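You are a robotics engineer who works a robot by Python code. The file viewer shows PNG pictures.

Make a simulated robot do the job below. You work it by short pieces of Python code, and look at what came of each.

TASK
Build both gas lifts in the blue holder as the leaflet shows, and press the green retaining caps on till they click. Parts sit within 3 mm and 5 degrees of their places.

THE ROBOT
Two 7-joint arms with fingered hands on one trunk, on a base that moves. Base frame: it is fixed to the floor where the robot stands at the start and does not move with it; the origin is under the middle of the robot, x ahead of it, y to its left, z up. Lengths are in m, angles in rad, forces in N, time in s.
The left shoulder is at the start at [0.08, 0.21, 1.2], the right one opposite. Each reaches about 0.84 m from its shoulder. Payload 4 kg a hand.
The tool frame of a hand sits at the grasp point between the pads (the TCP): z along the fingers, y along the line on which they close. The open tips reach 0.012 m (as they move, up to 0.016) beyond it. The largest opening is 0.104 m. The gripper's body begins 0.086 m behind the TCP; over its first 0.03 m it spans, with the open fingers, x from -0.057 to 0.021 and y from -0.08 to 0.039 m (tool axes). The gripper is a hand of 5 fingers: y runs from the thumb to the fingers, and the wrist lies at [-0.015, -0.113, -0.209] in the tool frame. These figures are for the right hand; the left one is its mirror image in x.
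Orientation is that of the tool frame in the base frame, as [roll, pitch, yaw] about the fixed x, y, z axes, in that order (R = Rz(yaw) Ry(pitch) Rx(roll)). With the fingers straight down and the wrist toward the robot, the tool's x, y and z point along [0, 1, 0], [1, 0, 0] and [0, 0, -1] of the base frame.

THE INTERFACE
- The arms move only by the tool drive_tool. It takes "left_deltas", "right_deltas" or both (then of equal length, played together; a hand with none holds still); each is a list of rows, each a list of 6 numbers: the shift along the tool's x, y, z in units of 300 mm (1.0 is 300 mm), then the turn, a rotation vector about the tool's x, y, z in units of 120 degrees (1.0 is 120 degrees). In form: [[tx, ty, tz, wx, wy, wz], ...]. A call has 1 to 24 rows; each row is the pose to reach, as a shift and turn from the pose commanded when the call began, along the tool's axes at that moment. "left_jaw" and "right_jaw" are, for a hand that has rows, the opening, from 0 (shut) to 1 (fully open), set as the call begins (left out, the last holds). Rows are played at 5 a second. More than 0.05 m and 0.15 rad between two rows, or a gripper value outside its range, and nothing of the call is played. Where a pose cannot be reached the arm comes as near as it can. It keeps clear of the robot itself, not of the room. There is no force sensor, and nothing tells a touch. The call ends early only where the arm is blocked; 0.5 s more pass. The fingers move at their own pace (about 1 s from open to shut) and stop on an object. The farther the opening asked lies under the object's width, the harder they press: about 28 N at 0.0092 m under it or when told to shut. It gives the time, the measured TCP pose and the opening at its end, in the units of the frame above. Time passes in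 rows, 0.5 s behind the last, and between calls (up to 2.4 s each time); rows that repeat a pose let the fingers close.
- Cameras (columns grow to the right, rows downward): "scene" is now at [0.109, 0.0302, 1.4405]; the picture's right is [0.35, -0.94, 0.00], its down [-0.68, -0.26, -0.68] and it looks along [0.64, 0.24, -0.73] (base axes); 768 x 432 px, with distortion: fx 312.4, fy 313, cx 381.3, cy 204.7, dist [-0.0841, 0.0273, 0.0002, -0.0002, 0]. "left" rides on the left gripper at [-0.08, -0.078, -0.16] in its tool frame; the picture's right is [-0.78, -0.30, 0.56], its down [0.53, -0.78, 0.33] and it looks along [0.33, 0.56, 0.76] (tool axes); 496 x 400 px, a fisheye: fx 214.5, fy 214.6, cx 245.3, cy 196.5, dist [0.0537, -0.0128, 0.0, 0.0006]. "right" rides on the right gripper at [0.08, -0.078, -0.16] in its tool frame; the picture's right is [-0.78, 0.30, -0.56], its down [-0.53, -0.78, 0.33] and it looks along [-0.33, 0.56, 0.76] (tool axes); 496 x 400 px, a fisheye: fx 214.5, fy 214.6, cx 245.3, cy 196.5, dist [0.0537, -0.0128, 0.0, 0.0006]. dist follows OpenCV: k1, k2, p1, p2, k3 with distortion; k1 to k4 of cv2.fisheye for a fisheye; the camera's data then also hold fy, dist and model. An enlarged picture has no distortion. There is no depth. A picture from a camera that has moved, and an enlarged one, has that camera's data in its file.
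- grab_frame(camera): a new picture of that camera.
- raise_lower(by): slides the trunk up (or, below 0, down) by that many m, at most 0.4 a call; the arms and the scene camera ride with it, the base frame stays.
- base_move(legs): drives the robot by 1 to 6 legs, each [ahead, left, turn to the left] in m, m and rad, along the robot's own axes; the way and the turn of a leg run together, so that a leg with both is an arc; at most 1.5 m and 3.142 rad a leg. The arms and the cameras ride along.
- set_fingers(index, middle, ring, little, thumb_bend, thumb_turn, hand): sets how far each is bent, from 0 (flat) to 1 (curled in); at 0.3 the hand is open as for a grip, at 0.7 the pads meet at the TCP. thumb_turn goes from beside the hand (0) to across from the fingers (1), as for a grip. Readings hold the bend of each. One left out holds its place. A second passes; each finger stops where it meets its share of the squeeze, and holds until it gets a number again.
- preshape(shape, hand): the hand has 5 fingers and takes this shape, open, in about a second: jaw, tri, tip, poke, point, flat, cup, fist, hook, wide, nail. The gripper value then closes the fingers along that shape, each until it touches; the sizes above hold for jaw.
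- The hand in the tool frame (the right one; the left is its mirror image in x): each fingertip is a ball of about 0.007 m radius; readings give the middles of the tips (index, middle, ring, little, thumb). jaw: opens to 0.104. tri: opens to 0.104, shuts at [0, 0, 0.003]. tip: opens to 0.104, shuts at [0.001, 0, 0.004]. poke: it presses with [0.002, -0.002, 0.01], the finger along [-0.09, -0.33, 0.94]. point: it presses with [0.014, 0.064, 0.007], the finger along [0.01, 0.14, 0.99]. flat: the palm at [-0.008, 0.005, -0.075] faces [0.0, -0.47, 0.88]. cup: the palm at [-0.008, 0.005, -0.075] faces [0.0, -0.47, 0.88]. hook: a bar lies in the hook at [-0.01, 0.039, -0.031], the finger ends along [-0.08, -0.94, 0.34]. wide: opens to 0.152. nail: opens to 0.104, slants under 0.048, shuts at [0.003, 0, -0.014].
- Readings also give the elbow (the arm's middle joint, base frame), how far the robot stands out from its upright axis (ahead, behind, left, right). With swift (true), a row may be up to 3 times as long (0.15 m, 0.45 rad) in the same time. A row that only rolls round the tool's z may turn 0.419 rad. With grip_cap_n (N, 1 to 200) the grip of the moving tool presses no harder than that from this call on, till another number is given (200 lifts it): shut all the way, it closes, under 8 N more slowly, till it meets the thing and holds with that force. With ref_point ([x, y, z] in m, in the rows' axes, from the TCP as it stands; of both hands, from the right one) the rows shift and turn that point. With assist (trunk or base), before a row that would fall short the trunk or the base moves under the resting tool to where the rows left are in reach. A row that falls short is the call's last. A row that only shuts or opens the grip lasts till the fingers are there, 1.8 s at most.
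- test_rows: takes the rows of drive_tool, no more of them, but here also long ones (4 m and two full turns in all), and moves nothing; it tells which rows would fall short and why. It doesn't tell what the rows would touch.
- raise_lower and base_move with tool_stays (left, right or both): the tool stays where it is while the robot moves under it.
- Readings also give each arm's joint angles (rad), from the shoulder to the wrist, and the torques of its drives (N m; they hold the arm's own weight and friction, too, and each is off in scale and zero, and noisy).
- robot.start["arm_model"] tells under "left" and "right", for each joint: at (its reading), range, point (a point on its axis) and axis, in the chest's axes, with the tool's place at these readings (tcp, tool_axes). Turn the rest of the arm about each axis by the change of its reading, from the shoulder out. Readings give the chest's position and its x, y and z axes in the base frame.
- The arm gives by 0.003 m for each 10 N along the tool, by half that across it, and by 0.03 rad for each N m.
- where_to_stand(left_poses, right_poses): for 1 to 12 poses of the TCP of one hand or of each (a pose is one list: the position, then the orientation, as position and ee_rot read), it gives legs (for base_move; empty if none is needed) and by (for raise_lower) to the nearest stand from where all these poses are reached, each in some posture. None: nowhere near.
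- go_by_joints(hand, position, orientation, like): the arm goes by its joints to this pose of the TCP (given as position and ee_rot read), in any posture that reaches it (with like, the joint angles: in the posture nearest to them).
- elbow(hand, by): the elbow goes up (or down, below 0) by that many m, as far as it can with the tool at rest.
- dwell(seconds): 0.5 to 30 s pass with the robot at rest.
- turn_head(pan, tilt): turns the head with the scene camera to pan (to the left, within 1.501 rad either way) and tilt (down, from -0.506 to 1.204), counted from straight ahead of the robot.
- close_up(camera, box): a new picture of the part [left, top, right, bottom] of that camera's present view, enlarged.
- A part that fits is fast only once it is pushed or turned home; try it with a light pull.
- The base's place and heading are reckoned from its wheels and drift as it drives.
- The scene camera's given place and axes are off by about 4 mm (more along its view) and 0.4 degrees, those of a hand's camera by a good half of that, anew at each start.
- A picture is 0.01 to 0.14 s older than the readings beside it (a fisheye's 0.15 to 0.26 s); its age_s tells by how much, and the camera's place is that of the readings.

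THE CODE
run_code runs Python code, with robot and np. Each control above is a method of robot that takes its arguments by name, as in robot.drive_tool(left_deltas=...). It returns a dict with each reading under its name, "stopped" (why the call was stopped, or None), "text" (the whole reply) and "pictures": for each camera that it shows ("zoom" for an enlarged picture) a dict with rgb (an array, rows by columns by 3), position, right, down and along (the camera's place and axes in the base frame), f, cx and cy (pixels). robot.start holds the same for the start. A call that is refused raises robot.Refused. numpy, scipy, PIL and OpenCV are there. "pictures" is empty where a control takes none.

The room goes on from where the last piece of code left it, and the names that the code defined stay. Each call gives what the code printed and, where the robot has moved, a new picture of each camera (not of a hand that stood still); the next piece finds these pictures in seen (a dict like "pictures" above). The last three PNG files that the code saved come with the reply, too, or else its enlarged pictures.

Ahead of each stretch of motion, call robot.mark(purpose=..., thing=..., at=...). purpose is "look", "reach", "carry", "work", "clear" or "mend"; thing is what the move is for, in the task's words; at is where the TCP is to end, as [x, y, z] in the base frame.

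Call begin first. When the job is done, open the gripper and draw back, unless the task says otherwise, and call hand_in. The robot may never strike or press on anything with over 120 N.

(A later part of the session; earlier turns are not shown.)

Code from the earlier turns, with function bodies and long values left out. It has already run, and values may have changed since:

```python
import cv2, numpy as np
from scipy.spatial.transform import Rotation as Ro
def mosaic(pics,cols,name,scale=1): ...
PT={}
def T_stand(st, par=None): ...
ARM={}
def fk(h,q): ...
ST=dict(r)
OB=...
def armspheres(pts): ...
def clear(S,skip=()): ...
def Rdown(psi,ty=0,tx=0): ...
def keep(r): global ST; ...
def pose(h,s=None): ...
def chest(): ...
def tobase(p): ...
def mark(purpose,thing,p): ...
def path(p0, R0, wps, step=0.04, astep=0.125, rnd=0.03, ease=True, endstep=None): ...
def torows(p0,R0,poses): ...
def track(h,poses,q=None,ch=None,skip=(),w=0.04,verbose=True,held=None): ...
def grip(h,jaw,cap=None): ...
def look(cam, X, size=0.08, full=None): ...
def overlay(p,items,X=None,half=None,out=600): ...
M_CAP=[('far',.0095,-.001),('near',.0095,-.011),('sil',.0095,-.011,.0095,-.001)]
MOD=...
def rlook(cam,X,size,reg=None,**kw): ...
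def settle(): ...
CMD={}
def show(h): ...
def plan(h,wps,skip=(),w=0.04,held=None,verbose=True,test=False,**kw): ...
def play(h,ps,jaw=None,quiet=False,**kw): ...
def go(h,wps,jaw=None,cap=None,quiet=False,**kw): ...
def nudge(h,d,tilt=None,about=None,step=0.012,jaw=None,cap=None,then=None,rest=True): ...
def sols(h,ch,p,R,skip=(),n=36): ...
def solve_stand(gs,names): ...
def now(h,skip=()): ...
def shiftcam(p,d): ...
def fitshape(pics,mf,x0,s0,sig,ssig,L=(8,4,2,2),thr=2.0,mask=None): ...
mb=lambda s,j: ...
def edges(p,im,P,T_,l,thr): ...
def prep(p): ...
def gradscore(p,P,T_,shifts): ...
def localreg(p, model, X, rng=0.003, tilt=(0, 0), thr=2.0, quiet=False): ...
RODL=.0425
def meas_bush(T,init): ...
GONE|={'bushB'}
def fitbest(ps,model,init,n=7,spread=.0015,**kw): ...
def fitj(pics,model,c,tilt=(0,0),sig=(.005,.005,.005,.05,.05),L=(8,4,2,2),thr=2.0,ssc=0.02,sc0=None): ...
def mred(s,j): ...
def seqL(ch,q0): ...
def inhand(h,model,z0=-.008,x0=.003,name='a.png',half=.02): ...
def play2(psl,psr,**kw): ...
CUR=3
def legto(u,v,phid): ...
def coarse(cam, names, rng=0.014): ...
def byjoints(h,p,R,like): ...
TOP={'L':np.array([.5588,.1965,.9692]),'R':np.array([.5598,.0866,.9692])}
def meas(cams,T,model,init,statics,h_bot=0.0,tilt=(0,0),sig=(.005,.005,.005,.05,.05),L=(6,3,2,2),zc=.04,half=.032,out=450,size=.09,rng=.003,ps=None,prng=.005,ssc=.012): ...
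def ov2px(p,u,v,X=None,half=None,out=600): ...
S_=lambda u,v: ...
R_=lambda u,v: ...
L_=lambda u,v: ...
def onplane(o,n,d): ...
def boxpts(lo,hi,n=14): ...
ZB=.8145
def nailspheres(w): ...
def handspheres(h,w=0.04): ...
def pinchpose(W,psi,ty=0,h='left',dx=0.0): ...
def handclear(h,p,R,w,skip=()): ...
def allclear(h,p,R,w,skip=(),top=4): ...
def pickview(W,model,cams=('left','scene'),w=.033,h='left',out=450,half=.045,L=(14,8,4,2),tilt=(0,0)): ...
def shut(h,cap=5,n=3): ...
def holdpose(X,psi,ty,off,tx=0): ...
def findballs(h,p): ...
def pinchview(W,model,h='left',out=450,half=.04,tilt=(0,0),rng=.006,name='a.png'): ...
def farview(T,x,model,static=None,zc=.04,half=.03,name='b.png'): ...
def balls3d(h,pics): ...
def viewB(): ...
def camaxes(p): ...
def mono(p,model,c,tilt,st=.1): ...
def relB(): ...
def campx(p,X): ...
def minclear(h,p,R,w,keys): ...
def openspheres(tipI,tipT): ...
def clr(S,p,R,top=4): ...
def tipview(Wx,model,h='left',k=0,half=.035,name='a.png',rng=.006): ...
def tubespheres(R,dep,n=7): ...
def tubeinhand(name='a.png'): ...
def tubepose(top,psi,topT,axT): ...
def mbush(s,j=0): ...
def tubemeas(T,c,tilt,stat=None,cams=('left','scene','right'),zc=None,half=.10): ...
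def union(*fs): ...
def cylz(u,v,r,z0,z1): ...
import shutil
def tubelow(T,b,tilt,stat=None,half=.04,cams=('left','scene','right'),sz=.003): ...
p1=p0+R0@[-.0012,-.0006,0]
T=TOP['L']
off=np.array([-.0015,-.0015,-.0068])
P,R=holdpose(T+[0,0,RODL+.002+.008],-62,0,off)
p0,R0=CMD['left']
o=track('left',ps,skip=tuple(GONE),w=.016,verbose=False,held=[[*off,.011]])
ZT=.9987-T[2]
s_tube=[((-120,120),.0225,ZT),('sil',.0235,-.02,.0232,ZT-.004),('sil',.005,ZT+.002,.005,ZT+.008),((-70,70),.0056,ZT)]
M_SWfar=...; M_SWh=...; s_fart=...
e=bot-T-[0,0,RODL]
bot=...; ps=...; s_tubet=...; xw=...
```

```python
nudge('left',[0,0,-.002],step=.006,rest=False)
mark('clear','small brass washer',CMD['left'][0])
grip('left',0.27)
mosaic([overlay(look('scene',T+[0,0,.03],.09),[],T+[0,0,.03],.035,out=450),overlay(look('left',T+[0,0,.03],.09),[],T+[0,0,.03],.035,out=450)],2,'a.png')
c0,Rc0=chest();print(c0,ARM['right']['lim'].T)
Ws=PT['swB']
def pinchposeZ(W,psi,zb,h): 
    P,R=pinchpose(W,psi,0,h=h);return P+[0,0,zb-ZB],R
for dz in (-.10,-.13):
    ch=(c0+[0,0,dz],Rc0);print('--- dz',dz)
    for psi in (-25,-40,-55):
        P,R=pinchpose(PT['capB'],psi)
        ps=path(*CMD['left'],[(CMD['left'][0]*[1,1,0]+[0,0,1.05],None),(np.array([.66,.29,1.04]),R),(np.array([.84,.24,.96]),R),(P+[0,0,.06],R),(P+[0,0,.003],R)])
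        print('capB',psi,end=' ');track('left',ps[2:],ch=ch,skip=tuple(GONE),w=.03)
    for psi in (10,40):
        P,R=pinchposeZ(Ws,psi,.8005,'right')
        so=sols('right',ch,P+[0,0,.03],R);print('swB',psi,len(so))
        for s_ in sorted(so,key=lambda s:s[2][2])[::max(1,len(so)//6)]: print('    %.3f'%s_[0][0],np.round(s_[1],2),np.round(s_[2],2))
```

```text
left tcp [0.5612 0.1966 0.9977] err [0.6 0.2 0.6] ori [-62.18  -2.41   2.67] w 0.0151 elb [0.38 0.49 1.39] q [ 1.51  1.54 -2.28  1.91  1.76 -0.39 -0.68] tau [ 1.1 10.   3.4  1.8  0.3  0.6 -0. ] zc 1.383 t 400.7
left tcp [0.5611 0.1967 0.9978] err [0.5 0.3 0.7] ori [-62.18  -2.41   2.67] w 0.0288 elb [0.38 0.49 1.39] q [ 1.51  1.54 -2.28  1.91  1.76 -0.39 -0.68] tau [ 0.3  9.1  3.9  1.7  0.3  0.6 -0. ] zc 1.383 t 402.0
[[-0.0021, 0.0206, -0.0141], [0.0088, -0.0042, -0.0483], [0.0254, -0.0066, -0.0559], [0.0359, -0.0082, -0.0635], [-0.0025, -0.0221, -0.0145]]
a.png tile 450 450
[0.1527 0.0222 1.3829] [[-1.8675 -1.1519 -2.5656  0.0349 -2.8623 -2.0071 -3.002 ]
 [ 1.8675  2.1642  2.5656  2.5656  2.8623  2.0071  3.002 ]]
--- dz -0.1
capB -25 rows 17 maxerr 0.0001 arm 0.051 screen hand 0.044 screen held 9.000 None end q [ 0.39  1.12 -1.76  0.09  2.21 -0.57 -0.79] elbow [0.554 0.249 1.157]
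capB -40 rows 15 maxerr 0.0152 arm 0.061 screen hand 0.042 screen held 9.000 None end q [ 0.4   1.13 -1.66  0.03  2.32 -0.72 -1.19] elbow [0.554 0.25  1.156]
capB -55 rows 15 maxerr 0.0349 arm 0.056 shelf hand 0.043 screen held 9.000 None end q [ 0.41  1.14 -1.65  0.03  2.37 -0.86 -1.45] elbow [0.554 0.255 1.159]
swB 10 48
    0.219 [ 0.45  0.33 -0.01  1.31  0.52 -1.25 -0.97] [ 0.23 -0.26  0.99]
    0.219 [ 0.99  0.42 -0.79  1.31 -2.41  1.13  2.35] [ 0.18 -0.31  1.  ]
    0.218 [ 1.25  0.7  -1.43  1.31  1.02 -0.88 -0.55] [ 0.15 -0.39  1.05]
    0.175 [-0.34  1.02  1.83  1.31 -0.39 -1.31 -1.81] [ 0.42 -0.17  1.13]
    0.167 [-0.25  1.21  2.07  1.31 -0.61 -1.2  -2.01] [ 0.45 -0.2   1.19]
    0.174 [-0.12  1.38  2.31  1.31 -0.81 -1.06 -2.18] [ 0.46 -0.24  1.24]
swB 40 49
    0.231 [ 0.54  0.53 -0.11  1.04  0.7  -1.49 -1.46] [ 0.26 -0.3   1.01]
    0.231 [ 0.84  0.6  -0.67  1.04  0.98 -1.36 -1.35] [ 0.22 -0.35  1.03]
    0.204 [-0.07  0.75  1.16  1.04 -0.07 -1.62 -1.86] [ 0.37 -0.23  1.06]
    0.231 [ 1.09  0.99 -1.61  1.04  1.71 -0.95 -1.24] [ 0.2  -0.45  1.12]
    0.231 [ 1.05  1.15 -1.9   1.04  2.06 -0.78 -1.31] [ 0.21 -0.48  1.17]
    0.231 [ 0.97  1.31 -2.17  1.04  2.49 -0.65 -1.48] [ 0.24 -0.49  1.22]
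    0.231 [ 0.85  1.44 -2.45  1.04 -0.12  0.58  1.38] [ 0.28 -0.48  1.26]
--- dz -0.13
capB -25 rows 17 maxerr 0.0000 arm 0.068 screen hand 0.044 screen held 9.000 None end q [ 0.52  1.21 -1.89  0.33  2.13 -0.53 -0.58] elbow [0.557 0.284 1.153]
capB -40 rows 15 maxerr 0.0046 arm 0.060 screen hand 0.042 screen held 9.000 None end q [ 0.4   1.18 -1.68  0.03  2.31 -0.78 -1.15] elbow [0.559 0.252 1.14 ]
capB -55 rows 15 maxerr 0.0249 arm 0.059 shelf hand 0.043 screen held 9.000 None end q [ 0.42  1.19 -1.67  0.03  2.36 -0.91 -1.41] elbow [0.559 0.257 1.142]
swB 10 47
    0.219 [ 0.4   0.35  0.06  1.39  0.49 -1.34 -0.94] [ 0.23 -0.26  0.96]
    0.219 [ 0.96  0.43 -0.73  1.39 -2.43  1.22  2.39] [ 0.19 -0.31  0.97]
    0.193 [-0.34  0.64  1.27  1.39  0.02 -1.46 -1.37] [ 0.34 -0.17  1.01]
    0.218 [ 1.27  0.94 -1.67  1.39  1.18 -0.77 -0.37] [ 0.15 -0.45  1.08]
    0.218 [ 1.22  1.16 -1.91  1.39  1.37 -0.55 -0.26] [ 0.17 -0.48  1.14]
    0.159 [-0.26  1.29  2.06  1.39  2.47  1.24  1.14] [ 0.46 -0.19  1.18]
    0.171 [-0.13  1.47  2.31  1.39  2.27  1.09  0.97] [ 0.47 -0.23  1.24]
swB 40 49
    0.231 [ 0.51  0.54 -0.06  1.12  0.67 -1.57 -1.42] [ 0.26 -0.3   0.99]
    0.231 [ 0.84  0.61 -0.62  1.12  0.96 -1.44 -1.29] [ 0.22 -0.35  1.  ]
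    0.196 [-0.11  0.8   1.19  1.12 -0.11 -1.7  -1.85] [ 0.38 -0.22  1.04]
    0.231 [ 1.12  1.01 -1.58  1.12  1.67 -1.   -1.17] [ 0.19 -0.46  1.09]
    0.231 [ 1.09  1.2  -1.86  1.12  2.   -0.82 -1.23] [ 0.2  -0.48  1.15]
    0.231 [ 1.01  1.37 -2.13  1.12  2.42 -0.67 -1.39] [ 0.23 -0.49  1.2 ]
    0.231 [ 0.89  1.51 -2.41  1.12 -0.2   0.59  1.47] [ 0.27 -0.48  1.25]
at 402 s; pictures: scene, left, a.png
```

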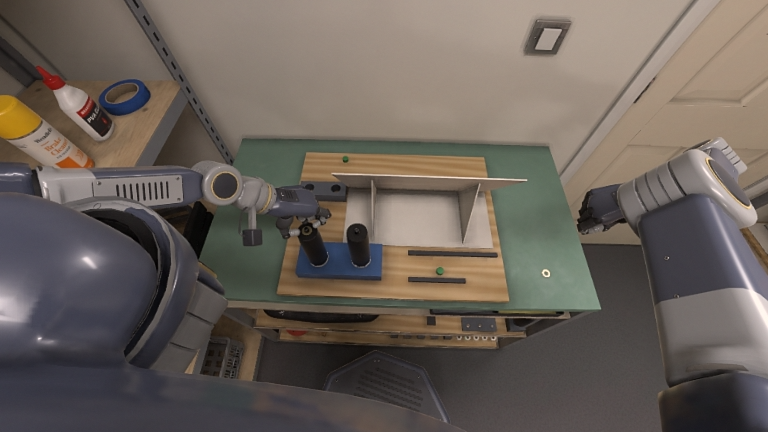

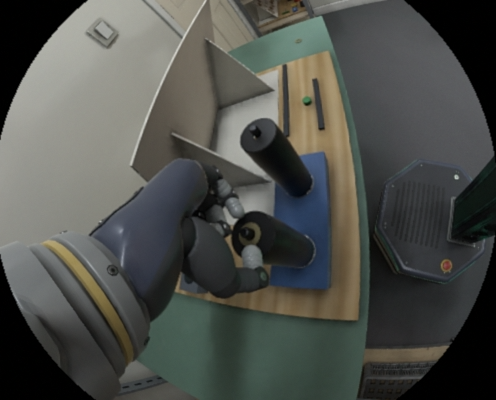

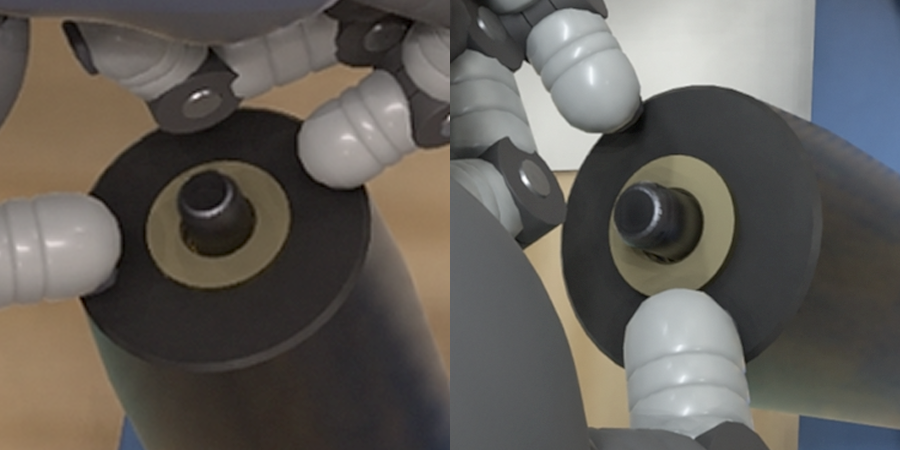

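```python
DZ=-.14;ch=(c0+[0,0,DZ],Rc0)
qn=np.array(ST['right_joint angles'])
for psi in (25,45):
    P,R=pinchposeZ(Ws,psi,.8005,'right');Ph=P+[0,0,.05-DZ]
    so=sols('right',(c0,Rc0),Ph,R)
    for q3 in (-.4,-.9,-1.3):
        s_=min([s for s in so if s[1][5]<0],key=lambda s:abs(s[1][2]-q3));qg=s_[1]
        L=[]
        for t in np.linspace(0,1,21):
            pc,Rr,pts,_=fk('right',qn+(qg-qn)*t);p_=Rc0@pc+c0;R_=Rc0@Rr;H=handspheres('right',.027).copy();H[:,:3]=H[:,:3]@R_.T+p_
            L.append((*p_,clear(H,tuple(GONE))[0],clear(armspheres(pts@Rc0.T+c0),tuple(GONE))[0],(H[:,2]-H[:,3]).min()))
        L=np.array(L);print(psi,np.round(qg,2),'box',np.round(L[:,:3].min(0),2),np.round(L[:,:3].max(0),2),'clear %.3f %.3f low %.3f'%tuple(L[:,3:].min(0)))
        for psi2 in (45,65):
            P2,R2=holdpose(TOP['R']+[0,0,RODL-.005],psi2,0,[.002,-.001,-.007])
            ps=path(P+[0,0,.05],R,[(P,R),(P+[0,0,.06],R),(np.array([.53,-.1,1.05]),R2),(P2+[0,0,.04],R2),(P2,R2)],rnd=.003)
            print('      ',psi2,end=' ');track('right',ps,q=qg,ch=ch,skip=tuple(GONE)+('liftR',),w=.016)
```

```text
25 [ 0.68  0.48 -0.31  1.33  0.71 -1.48 -1.06] box [ 0.43 -0.63  0.97] [ 0.57 -0.42  1.01] clear 0.118 0.229 low 0.964
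       45 rows 20 maxerr 0.0001 arm 0.152 screen hand 0.040 screen held 9.000 None end q [-0.33  0.79 -0.71  1.63  0.49 -1.55  0.15] elbow [ 0.37  -0.206  1.021]
       65 rows 20 maxerr 0.0000 arm 0.125 screen hand 0.037 screen held 9.000 None end q [-0.3   0.84 -0.68  1.53  0.76 -1.53 -0.23] elbow [ 0.379 -0.213  1.03 ]
25 [ 1.03  0.6  -0.88  1.33  0.96 -1.32 -0.91] box [ 0.41 -0.71  0.98] [ 0.57 -0.42  1.06] clear 0.118 0.229 low 0.989
       45 rows 20 maxerr 0.0001 arm 0.152 screen hand 0.040 screen held 9.000 None end q [-0.15  0.97 -1.05  1.63  0.69 -1.43  0.34] elbow [ 0.404 -0.253  1.065]
       65 rows 20 maxerr 0.0000 arm 0.125 screen hand 0.037 screen held 9.000 None end q [-0.11  1.   -1.03  1.53  0.97 -1.36 -0.08] elbow [ 0.408 -0.263  1.073]
25 [ 1.19  0.8  -1.28  1.33  1.2  -1.13 -0.81] box [ 0.43 -0.77  0.98] [ 0.57 -0.42  1.15] clear 0.118 0.229 low 0.989
       45 rows 20 maxerr 0.0001 arm 0.152 screen hand 0.040 screen held 9.000 None end q [-0.06  1.14 -1.27  1.63  0.84 -1.3   0.48] elbow [ 0.426 -0.282  1.112]
       65 rows 20 maxerr 0.0001 arm 0.125 screen hand 0.037 screen held 9.000 None end q [-0.02  1.17 -1.26  1.53  1.14 -1.19  0.01] elbow [ 0.427 -0.292  1.121]
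45 [ 0.66  0.61 -0.31  1.14  0.82 -1.62 -1.38] box [ 0.47 -0.6   0.98] [ 0.57 -0.42  1.01] clear 0.118 0.229 low 0.981
       45 rows 20 maxerr 0.0001 arm 0.152 screen hand 0.040 screen held 9.000 None end q [-0.35  0.78 -0.68  1.63  0.48 -1.56  0.14] elbow [ 0.368 -0.202  1.019]
       65 rows 20 maxerr 0.0001 arm 0.125 screen hand 0.037 screen held 9.000 None end q [-0.31  0.82 -0.65  1.53  0.74 -1.54 -0.24] elbow [ 0.377 -0.209  1.027]
45 [ 0.92  0.71 -0.81  1.14  1.11 -1.47 -1.27] box [ 0.47 -0.67  0.98] [ 0.57 -0.42  1.06] clear 0.118 0.229 low 0.989
       45 rows 20 maxerr 0.0001 arm 0.152 screen hand 0.040 screen held 9.000 None end q [-0.16  0.94 -1.01  1.63  0.67 -1.44  0.32] elbow [ 0.4   -0.248  1.058]
       65 rows 20 maxerr 0.0001 arm 0.125 screen hand 0.037 screen held 9.000 None end q [-0.13  0.98 -0.98  1.53  0.94 -1.38 -0.1 ] elbow [ 0.404 -0.257  1.066]
45 [ 1.09  0.96 -1.37  1.14  1.54 -1.2  -1.2 ] box [ 0.5  -0.74  0.98] [ 0.6  -0.42  1.17] clear 0.118 0.229 low 0.989
       45 rows 20 maxerr 0.0001 arm 0.152 screen hand 0.040 screen held 9.000 None end q [-0.03  1.25 -1.39  1.63  0.93 -1.21  0.56] elbow [ 0.436 -0.294  1.145]
       65 rows 20 maxerr 0.0001 arm 0.125 screen hand 0.037 screen held 9.000 None end q [ 0.    1.27 -1.38  1.53  1.23 -1.1   0.06] elbow [ 0.435 -0.303  1.152]
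at 402 s; pictures: none, as the robot has not moved
```

```python
p0,R0=CMD['left'];RW=Rdown(-50)
ps=plan('left',[(p0*[1,1,0]+[0,0,1.05],None),(np.array([.60,.27,1.13]),RW),(np.array([.635,.31,1.19]),RW)],w=.028,test=True)
o=track('left',ps,skip=tuple(GONE),w=.028,verbose=False)
track('left',[(ps[-1][0]+[0,0,DZ],RW)],q=o[-1][4],ch=ch,skip=tuple(GONE),w=.028)
mark('clear','small brass washer',ps[-1][0])
keep(robot.drive_tool(left_deltas=torows(p0,R0,ps),right_deltas=[[0.]*6]*len(ps),right_jaw=.26));CMD['left']=ps[-1];show('left');show('right')
P,R=pinchposeZ(Ws,45,.8005,'right');Ph=P+[0,0,.05-DZ]
Rw,tw=T_stand(CUR)
mark('mend','small brass washer',P)
try:
    keep(robot.go_by_joints(hand='right',position=tobase(Ph),orientation=[float(a) for a in Ro.from_matrix(Rw.T@R).as_euler('xyz')],like=[0.72,0.63,-0.42,1.14,0.89,-1.59,-1.35]))
    CMD['right']=(Ph,R);show('right');okj=True
except robot.Refused as ex:
    print('refused',ex);okj=False
```

```text
rows 8 maxerr 0.0000 arm 0.055 shelf hand 0.015 liftL held 9.000 None end q [ 1.77  1.82 -1.72  1.75  2.28 -0.9  -0.86] elbow [0.292 0.491 1.461]
every row is in reach
rows 1 maxerr 0.0000 arm 0.059 shelf hand 0.116 liftL held 9.000 None end q [ 1.77  1.82 -1.72  1.75  2.28 -0.9  -0.86] elbow [0.292 0.491 1.321]
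left tcp [0.635  0.3102 1.1905] err [0.  0.2 0.5] ori [-49.92  -0.06  -0.03] w 0.0288 elb [0.29 0.49 1.45] q [ 1.79  1.79 -1.69  1.76  2.23 -0.93 -0.83] tau [ 0.5 10.1  4.8 -1.9  0.6  0.6 -0.1] zc 1.383 t 404.9
right tcp [ 0.5761 -0.4269  1.0064] err [ 1.1 -1.9  1.4] ori [97.97  0.17  0.15] w 0.0274 elb [ 0.44 -0.31  1.33] q [ 0.15  1.36  1.98  0.44 -1.53 -1.77 -2.61] tau [ 0.8 19.3 -1.9 -1.1  0.3 -0.8  0.1] zc 1.383 t 404.9
right tcp [ 0.5569 -0.4185  0.9843] err [-0.5  0.9  0. ] ori [44.91 -0.11  0.15] w 0.0275 elb [ 0.25 -0.34  1.13] q [ 0.72  0.62 -0.4   1.15  0.87 -1.6  -1.36] tau [ 0.7 14.1  2.5  7.6  0.7  0.2 -0. ] zc 1.385 t 409.2
at 409 s; pictures: scene, right, left
```

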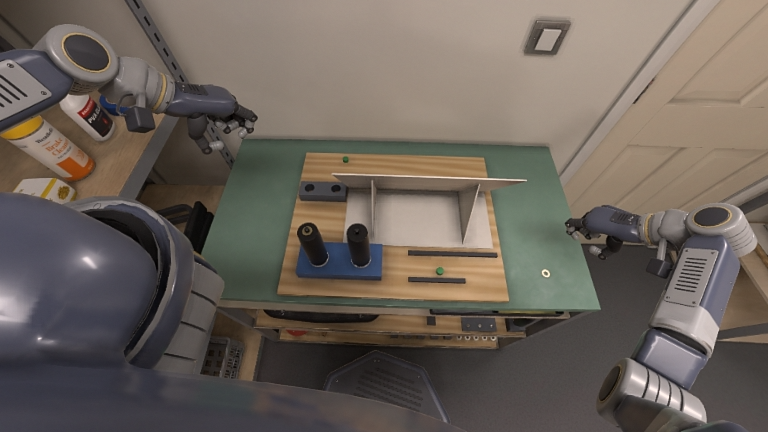

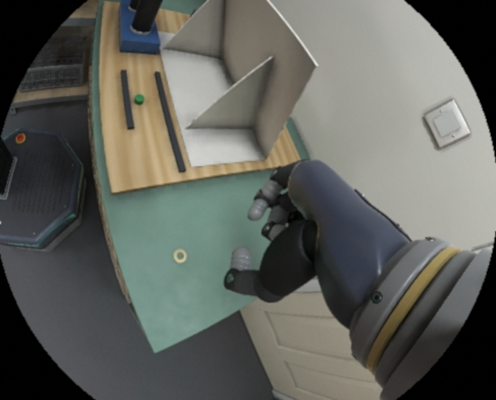

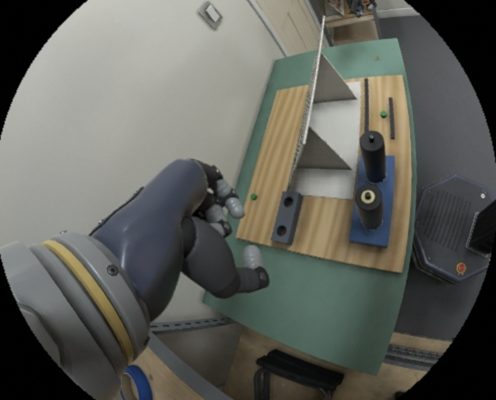

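```python
keep(robot.raise_lower(by=DZ))
for h in ('left','right'): CMD[h]=(CMD[h][0]+[0,0,DZ],CMD[h][1])
settle();show('left');show('right');now('left')
M_SW=[('all',.0106,0),('all',.0056,0)]
d,X=pinchview(Ws,M_SW,h='right',half=.045)
```

```text
left tcp [0.6341 0.3094 1.0518] err [-0.9 -0.6  1.8] ori [-49.92  -0.06  -0.03] w 0.0288 elb [0.29 0.49 1.31] q [ 1.78  1.78 -1.69  1.76  2.23 -0.92 -0.83] tau [ 0.8 10.1  4.9 -1.6  0.6  0.6 -0. ] zc 1.245 t 411.9
right tcp [ 0.5557 -0.4198  0.8443] err [-1.7 -0.4  0. ] ori [44.91 -0.11  0.15] w 0.0275 elb [ 0.25 -0.34  0.99] q [ 0.72  0.62 -0.4   1.15  0.87 -1.6  -1.36] tau [ 0.5 14.2  2.2  7.7  0.7  0.4  0. ] zc 1.245 t 411.9
arm clearance now 0.056 shelf
ball shifts [ 1.1 -0.7  1.1  0.7 -0.7  0.6] q 0.69 | part - ball middle, board axes [  0.8  -1.8 -55.3] tool axes [-1.7 -0.5 55.3]
a.png tile 450 450
at 412 s; pictures: scene, right, left, a.png
```

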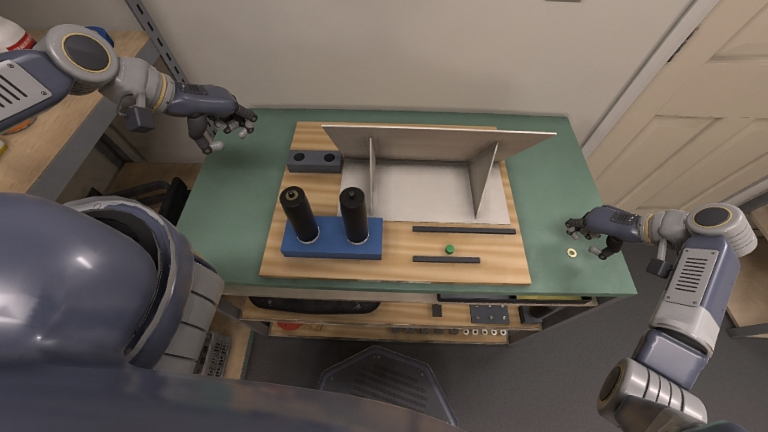

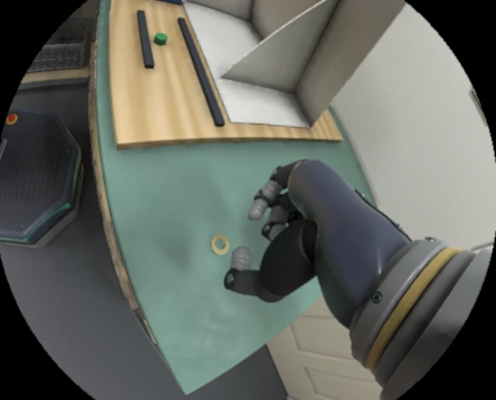

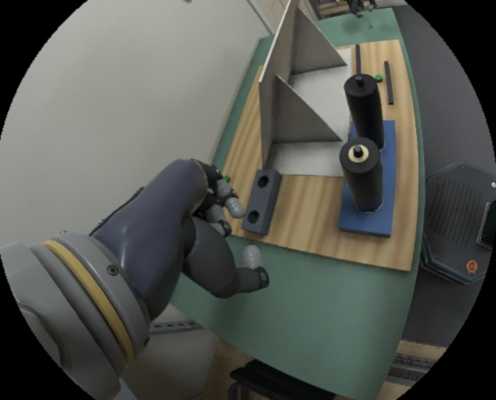

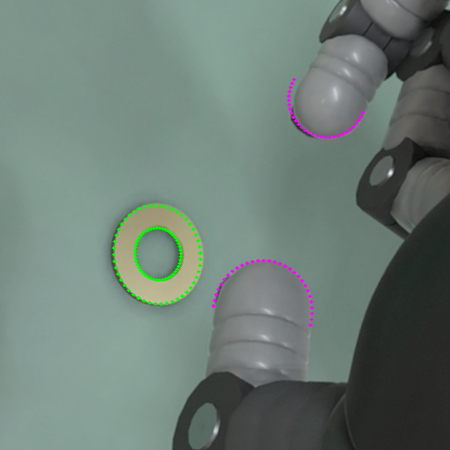

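```python
R=CMD['right'][1]
nudge('right',R@[-.0006,-.0003,0]+[0,0,-.025],then=[0,0,.7912-CMD['right'][0][2]+.025],step=.012)
d,X=pinchview(Ws,M_SW,h='right')
```

```text
right tcp [ 0.5577 -0.4202  0.7925] err [ 0.1 -0.1  1.3] ori [44.91 -0.11  0.09] w 0.0272 elb [ 0.24 -0.33  0.99] q [ 0.7   0.59 -0.4   1.01  0.86 -1.48 -1.46] tau [ 0.5 13.1  1.4  6.9  0.4  0.2 -0. ] zc 1.245 t 414.1
ball shifts [ 1.4  0.8  0.2  1.4 -0.   0.8] q 0.65 | part - ball middle, board axes [-0.7 -1.6 -3.8] tool axes [-0.6 -1.6  3.8]
a.png tile 450 450
at 414 s; pictures: scene, right, a.png
```

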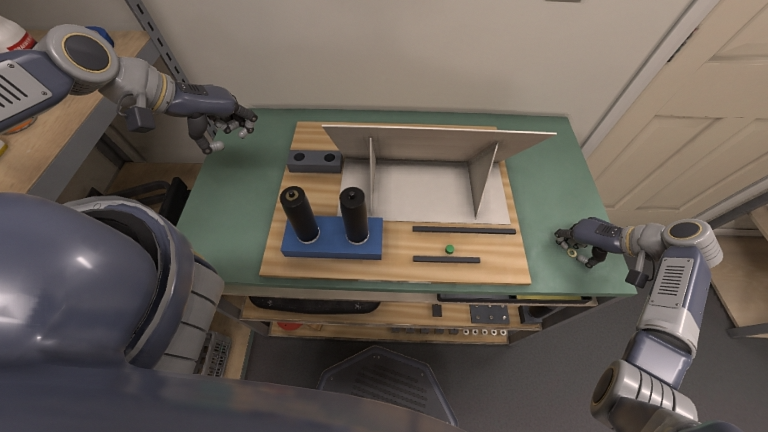

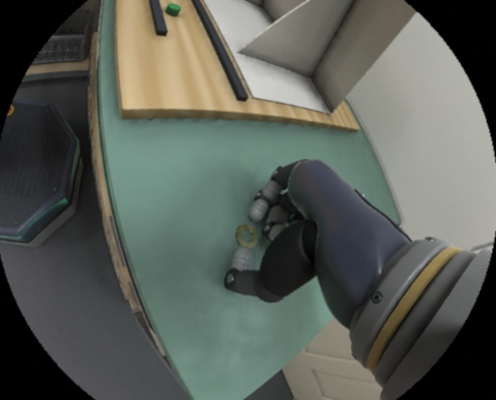

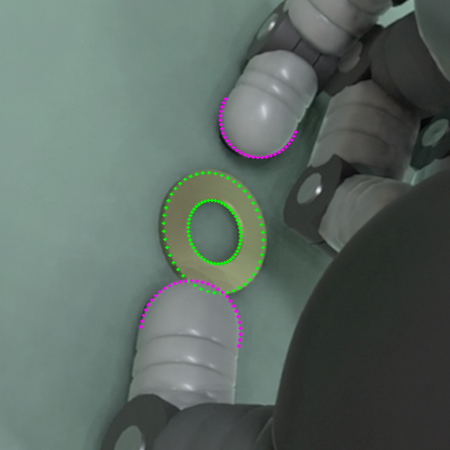

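```python
def pinch2(W,model,h):
    tp,tR=pose(h);rows=[];rhs=[];ims=[]
    for cn in (h,'scene'):
        p=look(cn,(W+tp)/2,.10 if cn==h else .07);q=localreg(p,model,W,rng=.005,quiet=True);X=W+(p['position']-q['position'])
        B,tips,pts=findballs(h,p);d=X-B.mean(0);r=X-p['position'];r/=np.linalg.norm(r);Pj=np.eye(3)-np.outer(r,r);rows.append(Pj);rhs.append(Pj@d)
        ims.append(overlay(p,[(model,[*X,0,0]),(None,pts)],W+[0,0,.004],.03,out=450))
    d=np.linalg.lstsq(np.concatenate(rows),np.concatenate(rhs),rcond=None)[0]
    print('part - balls, two views: board',np.round(d*1000,1),'tool',np.round(tR.T@d*1000,1),'res',np.round((np.concatenate(rows)@d-np.concatenate(rhs))*1000,1));mosaic(ims,2,'a.png');return d
d=pinch2(X,M_SW,'right');print(ST['right_fingertips'])
```

```text
part - balls, two views: board [ 1.6 -1.7 -7.1] tool [-2.3 -0.   7.1] res [-0.1  0.  -0.1  0.1 -0.   0.1]
a.png tile 450 450
[[0.0021, 0.0201, -0.0135], [-0.0094, -0.0046, -0.0469], [-0.0253, -0.0075, -0.0545], [-0.0357, -0.008, -0.0621], [0.0023, -0.0217, -0.0151]]
at 414 s; pictures: a.png
```

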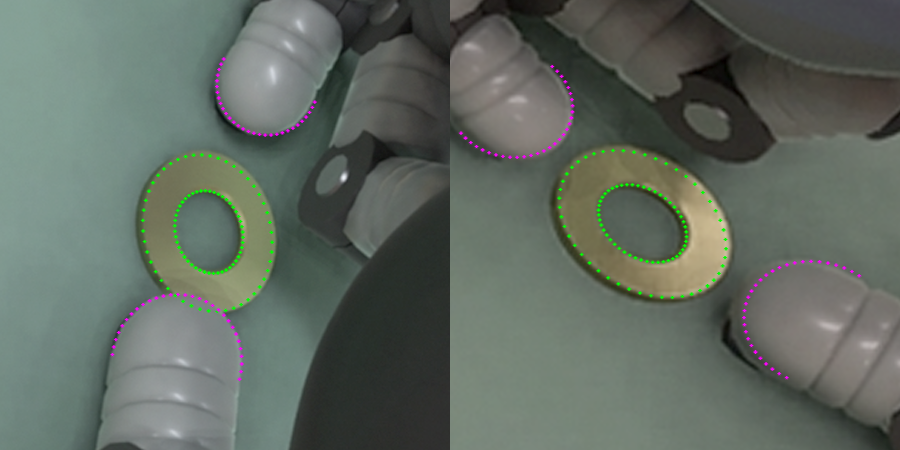

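```python
p0,R0=CMD['right'];p1=p0+R0@[-.0015,-.0004,.002]
play('right',[(p1,R0)],jaw=None)
play('right',[(p1,R0)]*3,jaw=0.0,grip_cap_n=5)
print(np.array(ST['right_fingertips'])[[0,4]].ravel())
M_SWh=[((100,260),.0108,0),((-60,60),.0108,-.002),('all',.0056,-.0005)]
if 0.010<ST['right_grip_width']<0.024:
    mark('carry','small brass washer',p1+[0,0,.032])
    go('right',[(p1+[0,0,.032],None)],step=.008)
    settle();show('right')
    x,p=inhand('right',M_SWh,z0=-.007,x0=.002)
```

```text
right tcp [ 0.5574 -0.4205  0.7928] err [-1.   0.9  3.6] ori [44.91 -0.11  0.09] w 0.0271 elb [ 0.24 -0.33  0.99] q [ 0.7   0.6  -0.4   1.    0.86 -1.48 -1.47] tau [ 0.1 13.5  1.6  6.1  0.2  0.9 -0.2] zc 1.244 t 414.4
right tcp [ 0.5594 -0.4203  0.7921] err [1.  1.  2.9] ori [44.91 -0.23  0.09] w 0.0179 elb [ 0.25 -0.33  0.98] q [ 0.7   0.6  -0.4   1.    0.86 -1.48 -1.47] tau [ 1.  12.5  1.4  6.6 -0.   0.2 -0. ] zc 1.244 t 415.5
[ 0.0028  0.0147 -0.0141  0.0015 -0.0162 -0.0153]
right tcp [ 0.5587 -0.4225  0.821 ] err [ 0.3 -1.1 -0.2] ori [44.91 -0.11  0.15] w 0.0162 elb [ 0.25 -0.34  0.99] q [ 0.7   0.61 -0.4   1.08  0.86 -1.55 -1.41] tau [ 0.5 15.1  2.3  7.5  0.8  0.3 -0. ] zc 1.244 t 417.1
right tcp [ 0.5588 -0.4227  0.821 ] err [ 0.4 -1.3 -0.2] ori [44.91 -0.11  0.15] w 0.0162 elb [ 0.25 -0.34  0.99] q [ 0.7   0.61 -0.4   1.08  0.86 -1.55 -1.41] tau [ 0.4 14.6  2.   8.   0.8  0.3  0. ] zc 1.244 t 417.6
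in tool [ 3.8 -0.6 -6.7] axis in tool [ 0.034  0.018 -0.999] score [2.06] w 0.0162
a.png tile 400 400
at 418 s; pictures: scene, right, a.png
```

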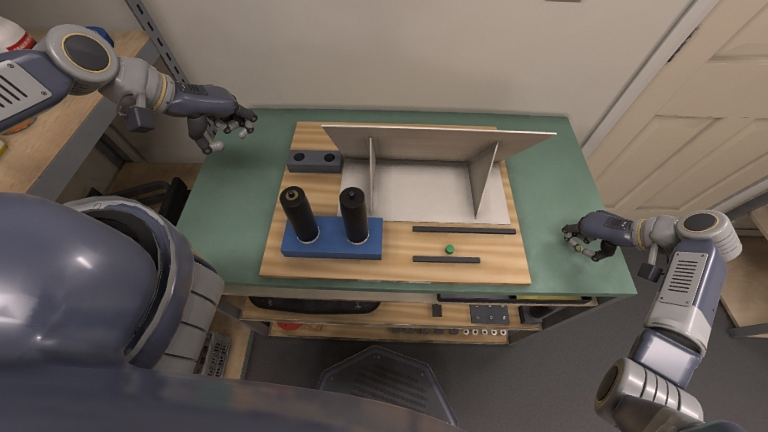

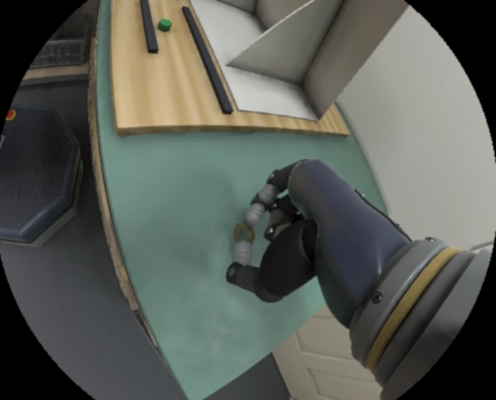

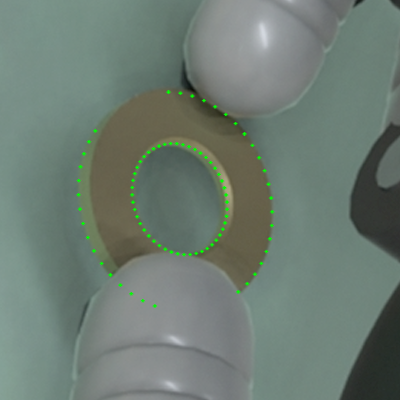

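```python
T=TOP['R'];off=np.array([.0033,-.0006,-.007])
P,R=holdpose(T+[0,0,RODL+.002+.009],96,0,off);print(P)
p0,R0=CMD['right']
ps=plan('right',[(p0+[-.005,.01,.08],None),(np.array([.535,-.15,1.02]),Rdown(78)),(np.array([.555,.03,1.055]),R),(P+[0,0,.028],R),(P,R)],w=.016,held=[[*off,.011]],test=True,step=.04)
o=track('right',ps,skip=tuple(GONE),w=.016,verbose=False,held=[[*off,.011]]);print([('%.3f'%k[2][0],k[2][1]) for k in o])
if min(k[2][0] for k in o)>.007 and min(k[1][0] for k in o)>.03 and max(k[0] for k in o)<.002:
    mark('carry','small brass washer',P)
    play('right',ps);settle();show('right')
    tp,tR=pose('right')
    xw,bot,ps=meas(['right','scene'],T,M_SWh,tp+tR@off,[s_tube,s_tube],.002,sig=(.005,.005,.005,.15,.15),prng=.0035)
    def sideview(cam,T,x,model,static,zc=.04,half=.03,name='b.png',rng=.003):
        pf=localreg(look(cam,T+[0,0,zc],.09),static,T,rng=rng)
        mosaic([overlay(pf,[(static,[*T,0,0]),(model,x[:5])],T+[0,0,zc],half,out=400)],1,name);return pf
    pf=sideview('left',T,xw,M_SWfar,s_tube)
```

```text
[0.563  0.0875 1.0157]
rows 18 maxerr 0.0000 arm 0.103 screen hand 0.011 liftR held -0.000 liftR end q [-0.3   1.   -0.67  1.27  1.14 -1.62 -0.78] elbow [ 0.411 -0.209  1.07 ]
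every row is in reach
[('0.108', 'rail2'), ('0.124', 'rail2'), ('0.130', 'rail2'), ('0.106', 'screen'), ('0.076', 'screen'), ('0.056', 'screen'), ('0.053', 'screen'), ('0.056', 'screen'), ('0.063', 'screen'), ('0.066', 'screen'), ('0.065', 'screen'), ('0.062', 'screen'), ('0.060', 'screen'), ('0.058', 'screen'), ('0.050', 'liftR'), ('0.040', 'liftR'), ('0.022', 'liftR'), ('0.011', 'liftR')]
right tcp [0.5633 0.0887 1.0165] err [0.3 1.1 0.8] ori [95.62 -0.    0.09] w 0.0152 elb [ 0.42 -0.24  1.1 ] q [-0.21  1.08 -0.88  1.29  1.29 -1.52 -0.72] tau [ 0.5 16.6  5.6  5.2  0.5  1.  -0. ] zc 1.246 t 421.7
right tcp [0.5637 0.088  1.0168] err [0.6 0.5 1.1] ori [96.2   0.06  0.03] w 0.0152 elb [ 0.42 -0.23  1.09] q [-0.21  1.08 -0.88  1.28  1.29 -1.52 -0.74] tau [ 0.2 16.7  5.6  5.2  0.5  0.9  0. ] zc 1.246 t 422.2
local right [0.8 1.2 0.8] q 0.52
local scene [0.7 0.4 0.5] q 0.50
ray gap [0.01 0.01] fit [0.5605 0.0878 1.0235] tilt [-3.   1.1] scale [-0.01  -0.023] score [2.86 3.15] | bottom - rod tip (mm) [0.84 1.12 9.8 ]
a.png tile 450 450
local left [ 0.7  0.9 -0.7] q 0.39
b.png tile 400 400
at 422 s; pictures: scene, right, a.png, b.png
```

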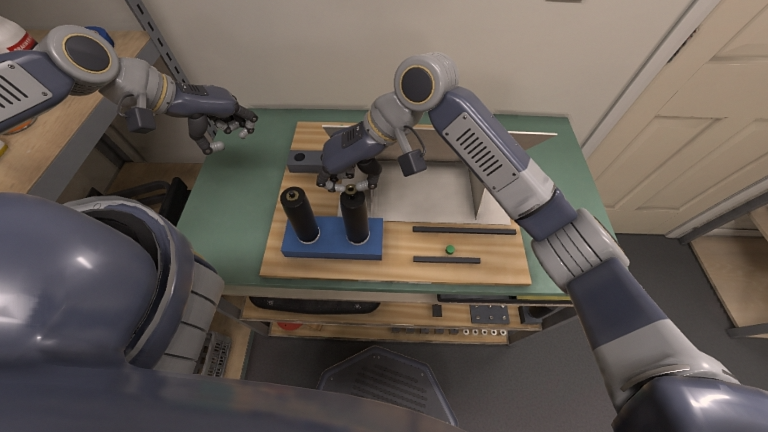

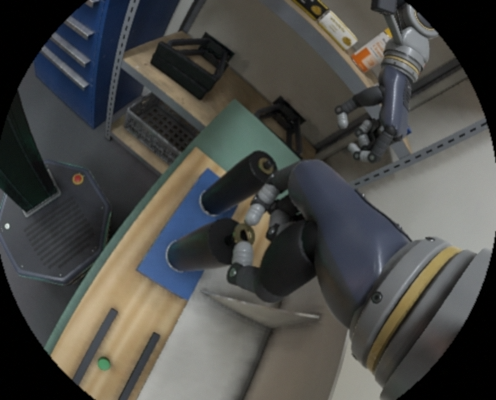

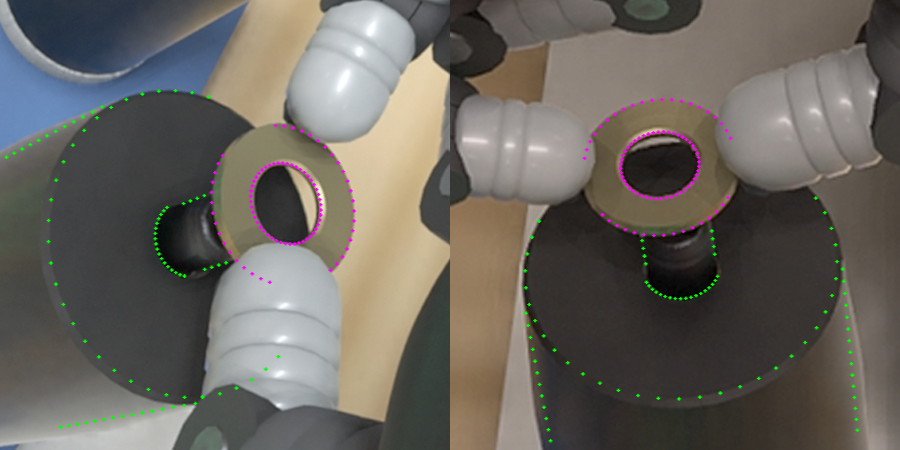

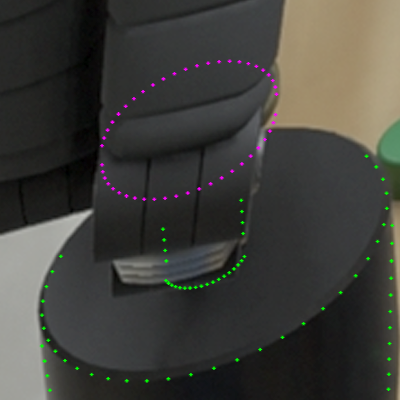

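```python
nudge('right',[-.0007,-.0010,-.0065])
xw,bot,ps=meas(['right','scene'],T,M_SWh,xw[:3]+[-.0008,-.001,-.007],[s_tube,s_tube],.002,tilt=xw[3:5]*.5,sig=(.005,.005,.005,.15,.15),prng=.0025)
shutil.copy('a.png','b.png')
e=bot-T-[0,0,RODL]
if np.linalg.norm(e[:2])<.0012 and .0005<e[2]<.006:
    nudge('right',[-e[0]*.7,-e[1]*.7,-.001],then=[0,0,-e[2]-.0065],step=.004)
    xw,bot,ps=meas(['right','scene'],T,M_SWh,xw[:3]+[-e[0],-e[1],-e[2]-.0075],[s_tubet,s_tubet],.002,tilt=xw[3:5],sig=(.005,.005,.005,.15,.15),prng=.0025)
```

```text
right tcp [0.564  0.087  1.0099] err [1.6 0.4 0.7] ori [96.2   0.06  0.03] w 0.0152 elb [ 0.42 -0.24  1.09] q [-0.2   1.07 -0.88  1.28  1.29 -1.51 -0.74] tau [ 0.5 16.4  5.4  5.2  0.5  0.9  0. ] zc 1.246 t 423.3
local right [0.2 0.6 0.3] q 0.48
local scene [0.8 0.1 0.5] q 0.40
ray gap [0.02 0.02] fit [0.5608 0.0869 1.0161] tilt [-4.4  0.6] scale [-0.025 -0.034] score [3.   3.11] | bottom - rod tip (mm) [1.11 0.33 2.37]
a.png tile 450 450
right tcp [0.5606 0.0869 0.9995] err [-1.   0.6  0.2] ori [96.2   0.17  0.03] w 0.0148 elb [ 0.42 -0.24  1.08] q [-0.2   1.04 -0.89  1.29  1.27 -1.5  -0.75] tau [ 0.3 16.1  5.5  5.5  0.5  0.8  0. ] zc 1.246 t 424.9
local right [-1.1  0.2 -0.3] q 0.56
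local scene [-0.8  0.3 -0.4] q 0.50
ray gap [0. 0.] fit [0.5589 0.0862 1.0085] tilt [0.1 1.7] scale [0.033 0.036] score [2.44 2.9 ] | bottom - rod tip (mm) [-0.86 -0.47 -5.24]
a.png tile 450 450
at 425 s; pictures: scene, right, b.png, a.png
```

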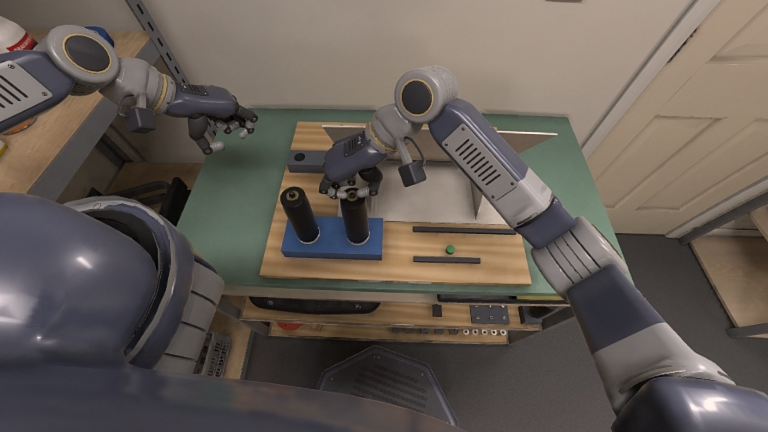

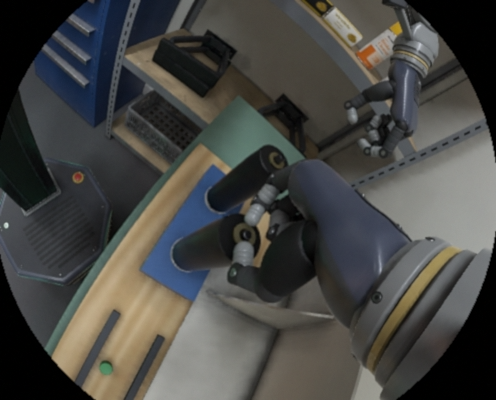

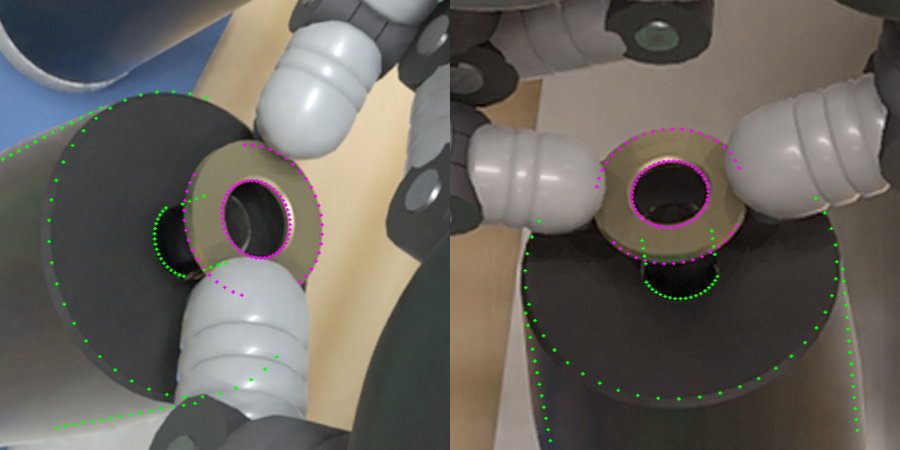

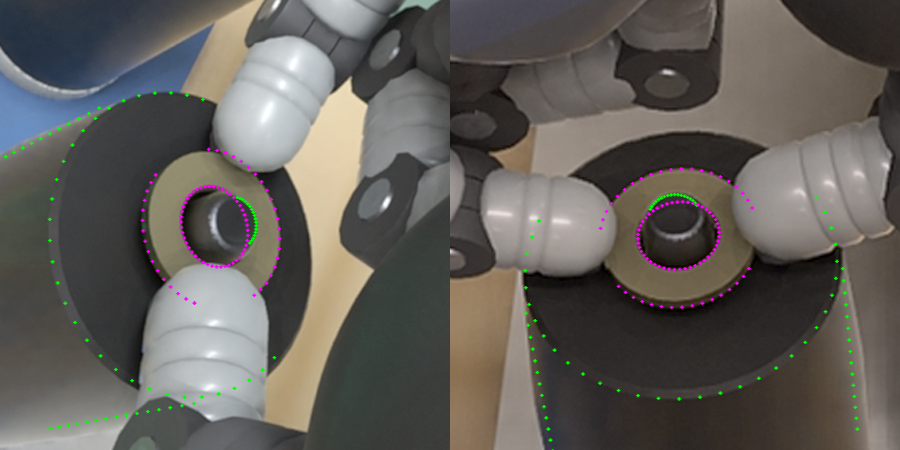

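```python
nudge('right',[.0005,0,-.003],step=.006,rest=False)
mark('clear','small brass washer',CMD['right'][0])
grip('right',0.27)
C=PT['capA'].copy()
p=rlook('scene',C,.09);pr=look('right',C,.09)
print(MOD['capA'],C,PT['capB'])
rl=np.array([[u,C[1],z] for u in np.arange(.50,.62,.001) for z in (.8195,) if min(OB['rail1'](np.array([[u,C[1],.818]]))[0],OB['rail2'](np.array([[u,C[1],.818]]))[0])<0]);print(rl[:,0])
mosaic([overlay(look('scene',T+[0,0,.03],.09),[],T+[0,0,.03],.035,out=400),overlay(p,[(M_CAP,[*C,0,0]),(None,rl)],C,.035,out=400),overlay(pr,[(M_CAP,[*C,0,0]),(None,rl)],C,.035,out=400)],3,'a.png')
```

```text
right tcp [0.5611 0.0864 0.9976] err [-0.9  0.1  1.3] ori [96.2   0.06  0.03] w 0.0148 elb [ 0.42 -0.24  1.08] q [-0.2   1.03 -0.89  1.29  1.27 -1.49 -0.76] tau [ 0.7 15.8  5.3  5.4  0.5  0.9  0. ] zc 1.246 t 425.4
right tcp [0.5611 0.0864 0.9977] err [-0.9  0.1  1.4] ori [96.2   0.17  0.03] w 0.0278 elb [ 0.42 -0.24  1.08] q [-0.19  1.03 -0.89  1.29  1.27 -1.49 -0.76] tau [ 0.3 16.3  5.4  5.5  0.4  0.9  0. ] zc 1.246 t 426.7
[[0.002, 0.0222, -0.0131], [-0.0093, -0.0036, -0.048], [-0.0245, -0.0069, -0.0561], [-0.0363, -0.0081, -0.0634], [0.0018, -0.022, -0.015]]
scene reg [ 0.  0. -0. -0.  0.  0.] capA:0.0
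[('far', 0.0095, -0.001), ('near', 0.0095, -0.011), ('sil', 0.0095, -0.011, 0.0095, -0.001)] [ 0.5461 -0.122   0.8261] [0.9173 0.1681 0.8249]
[0.517 0.518 0.519 0.52  0.521 0.522 0.523 0.524 0.525 0.526 0.527 0.592 0.593 0.594 0.595 0.596 0.597 0.598 0.599 0.6   0.601 0.602 0.603]
a.png tile 400 400
at 427 s; pictures: scene, right, a.png
```

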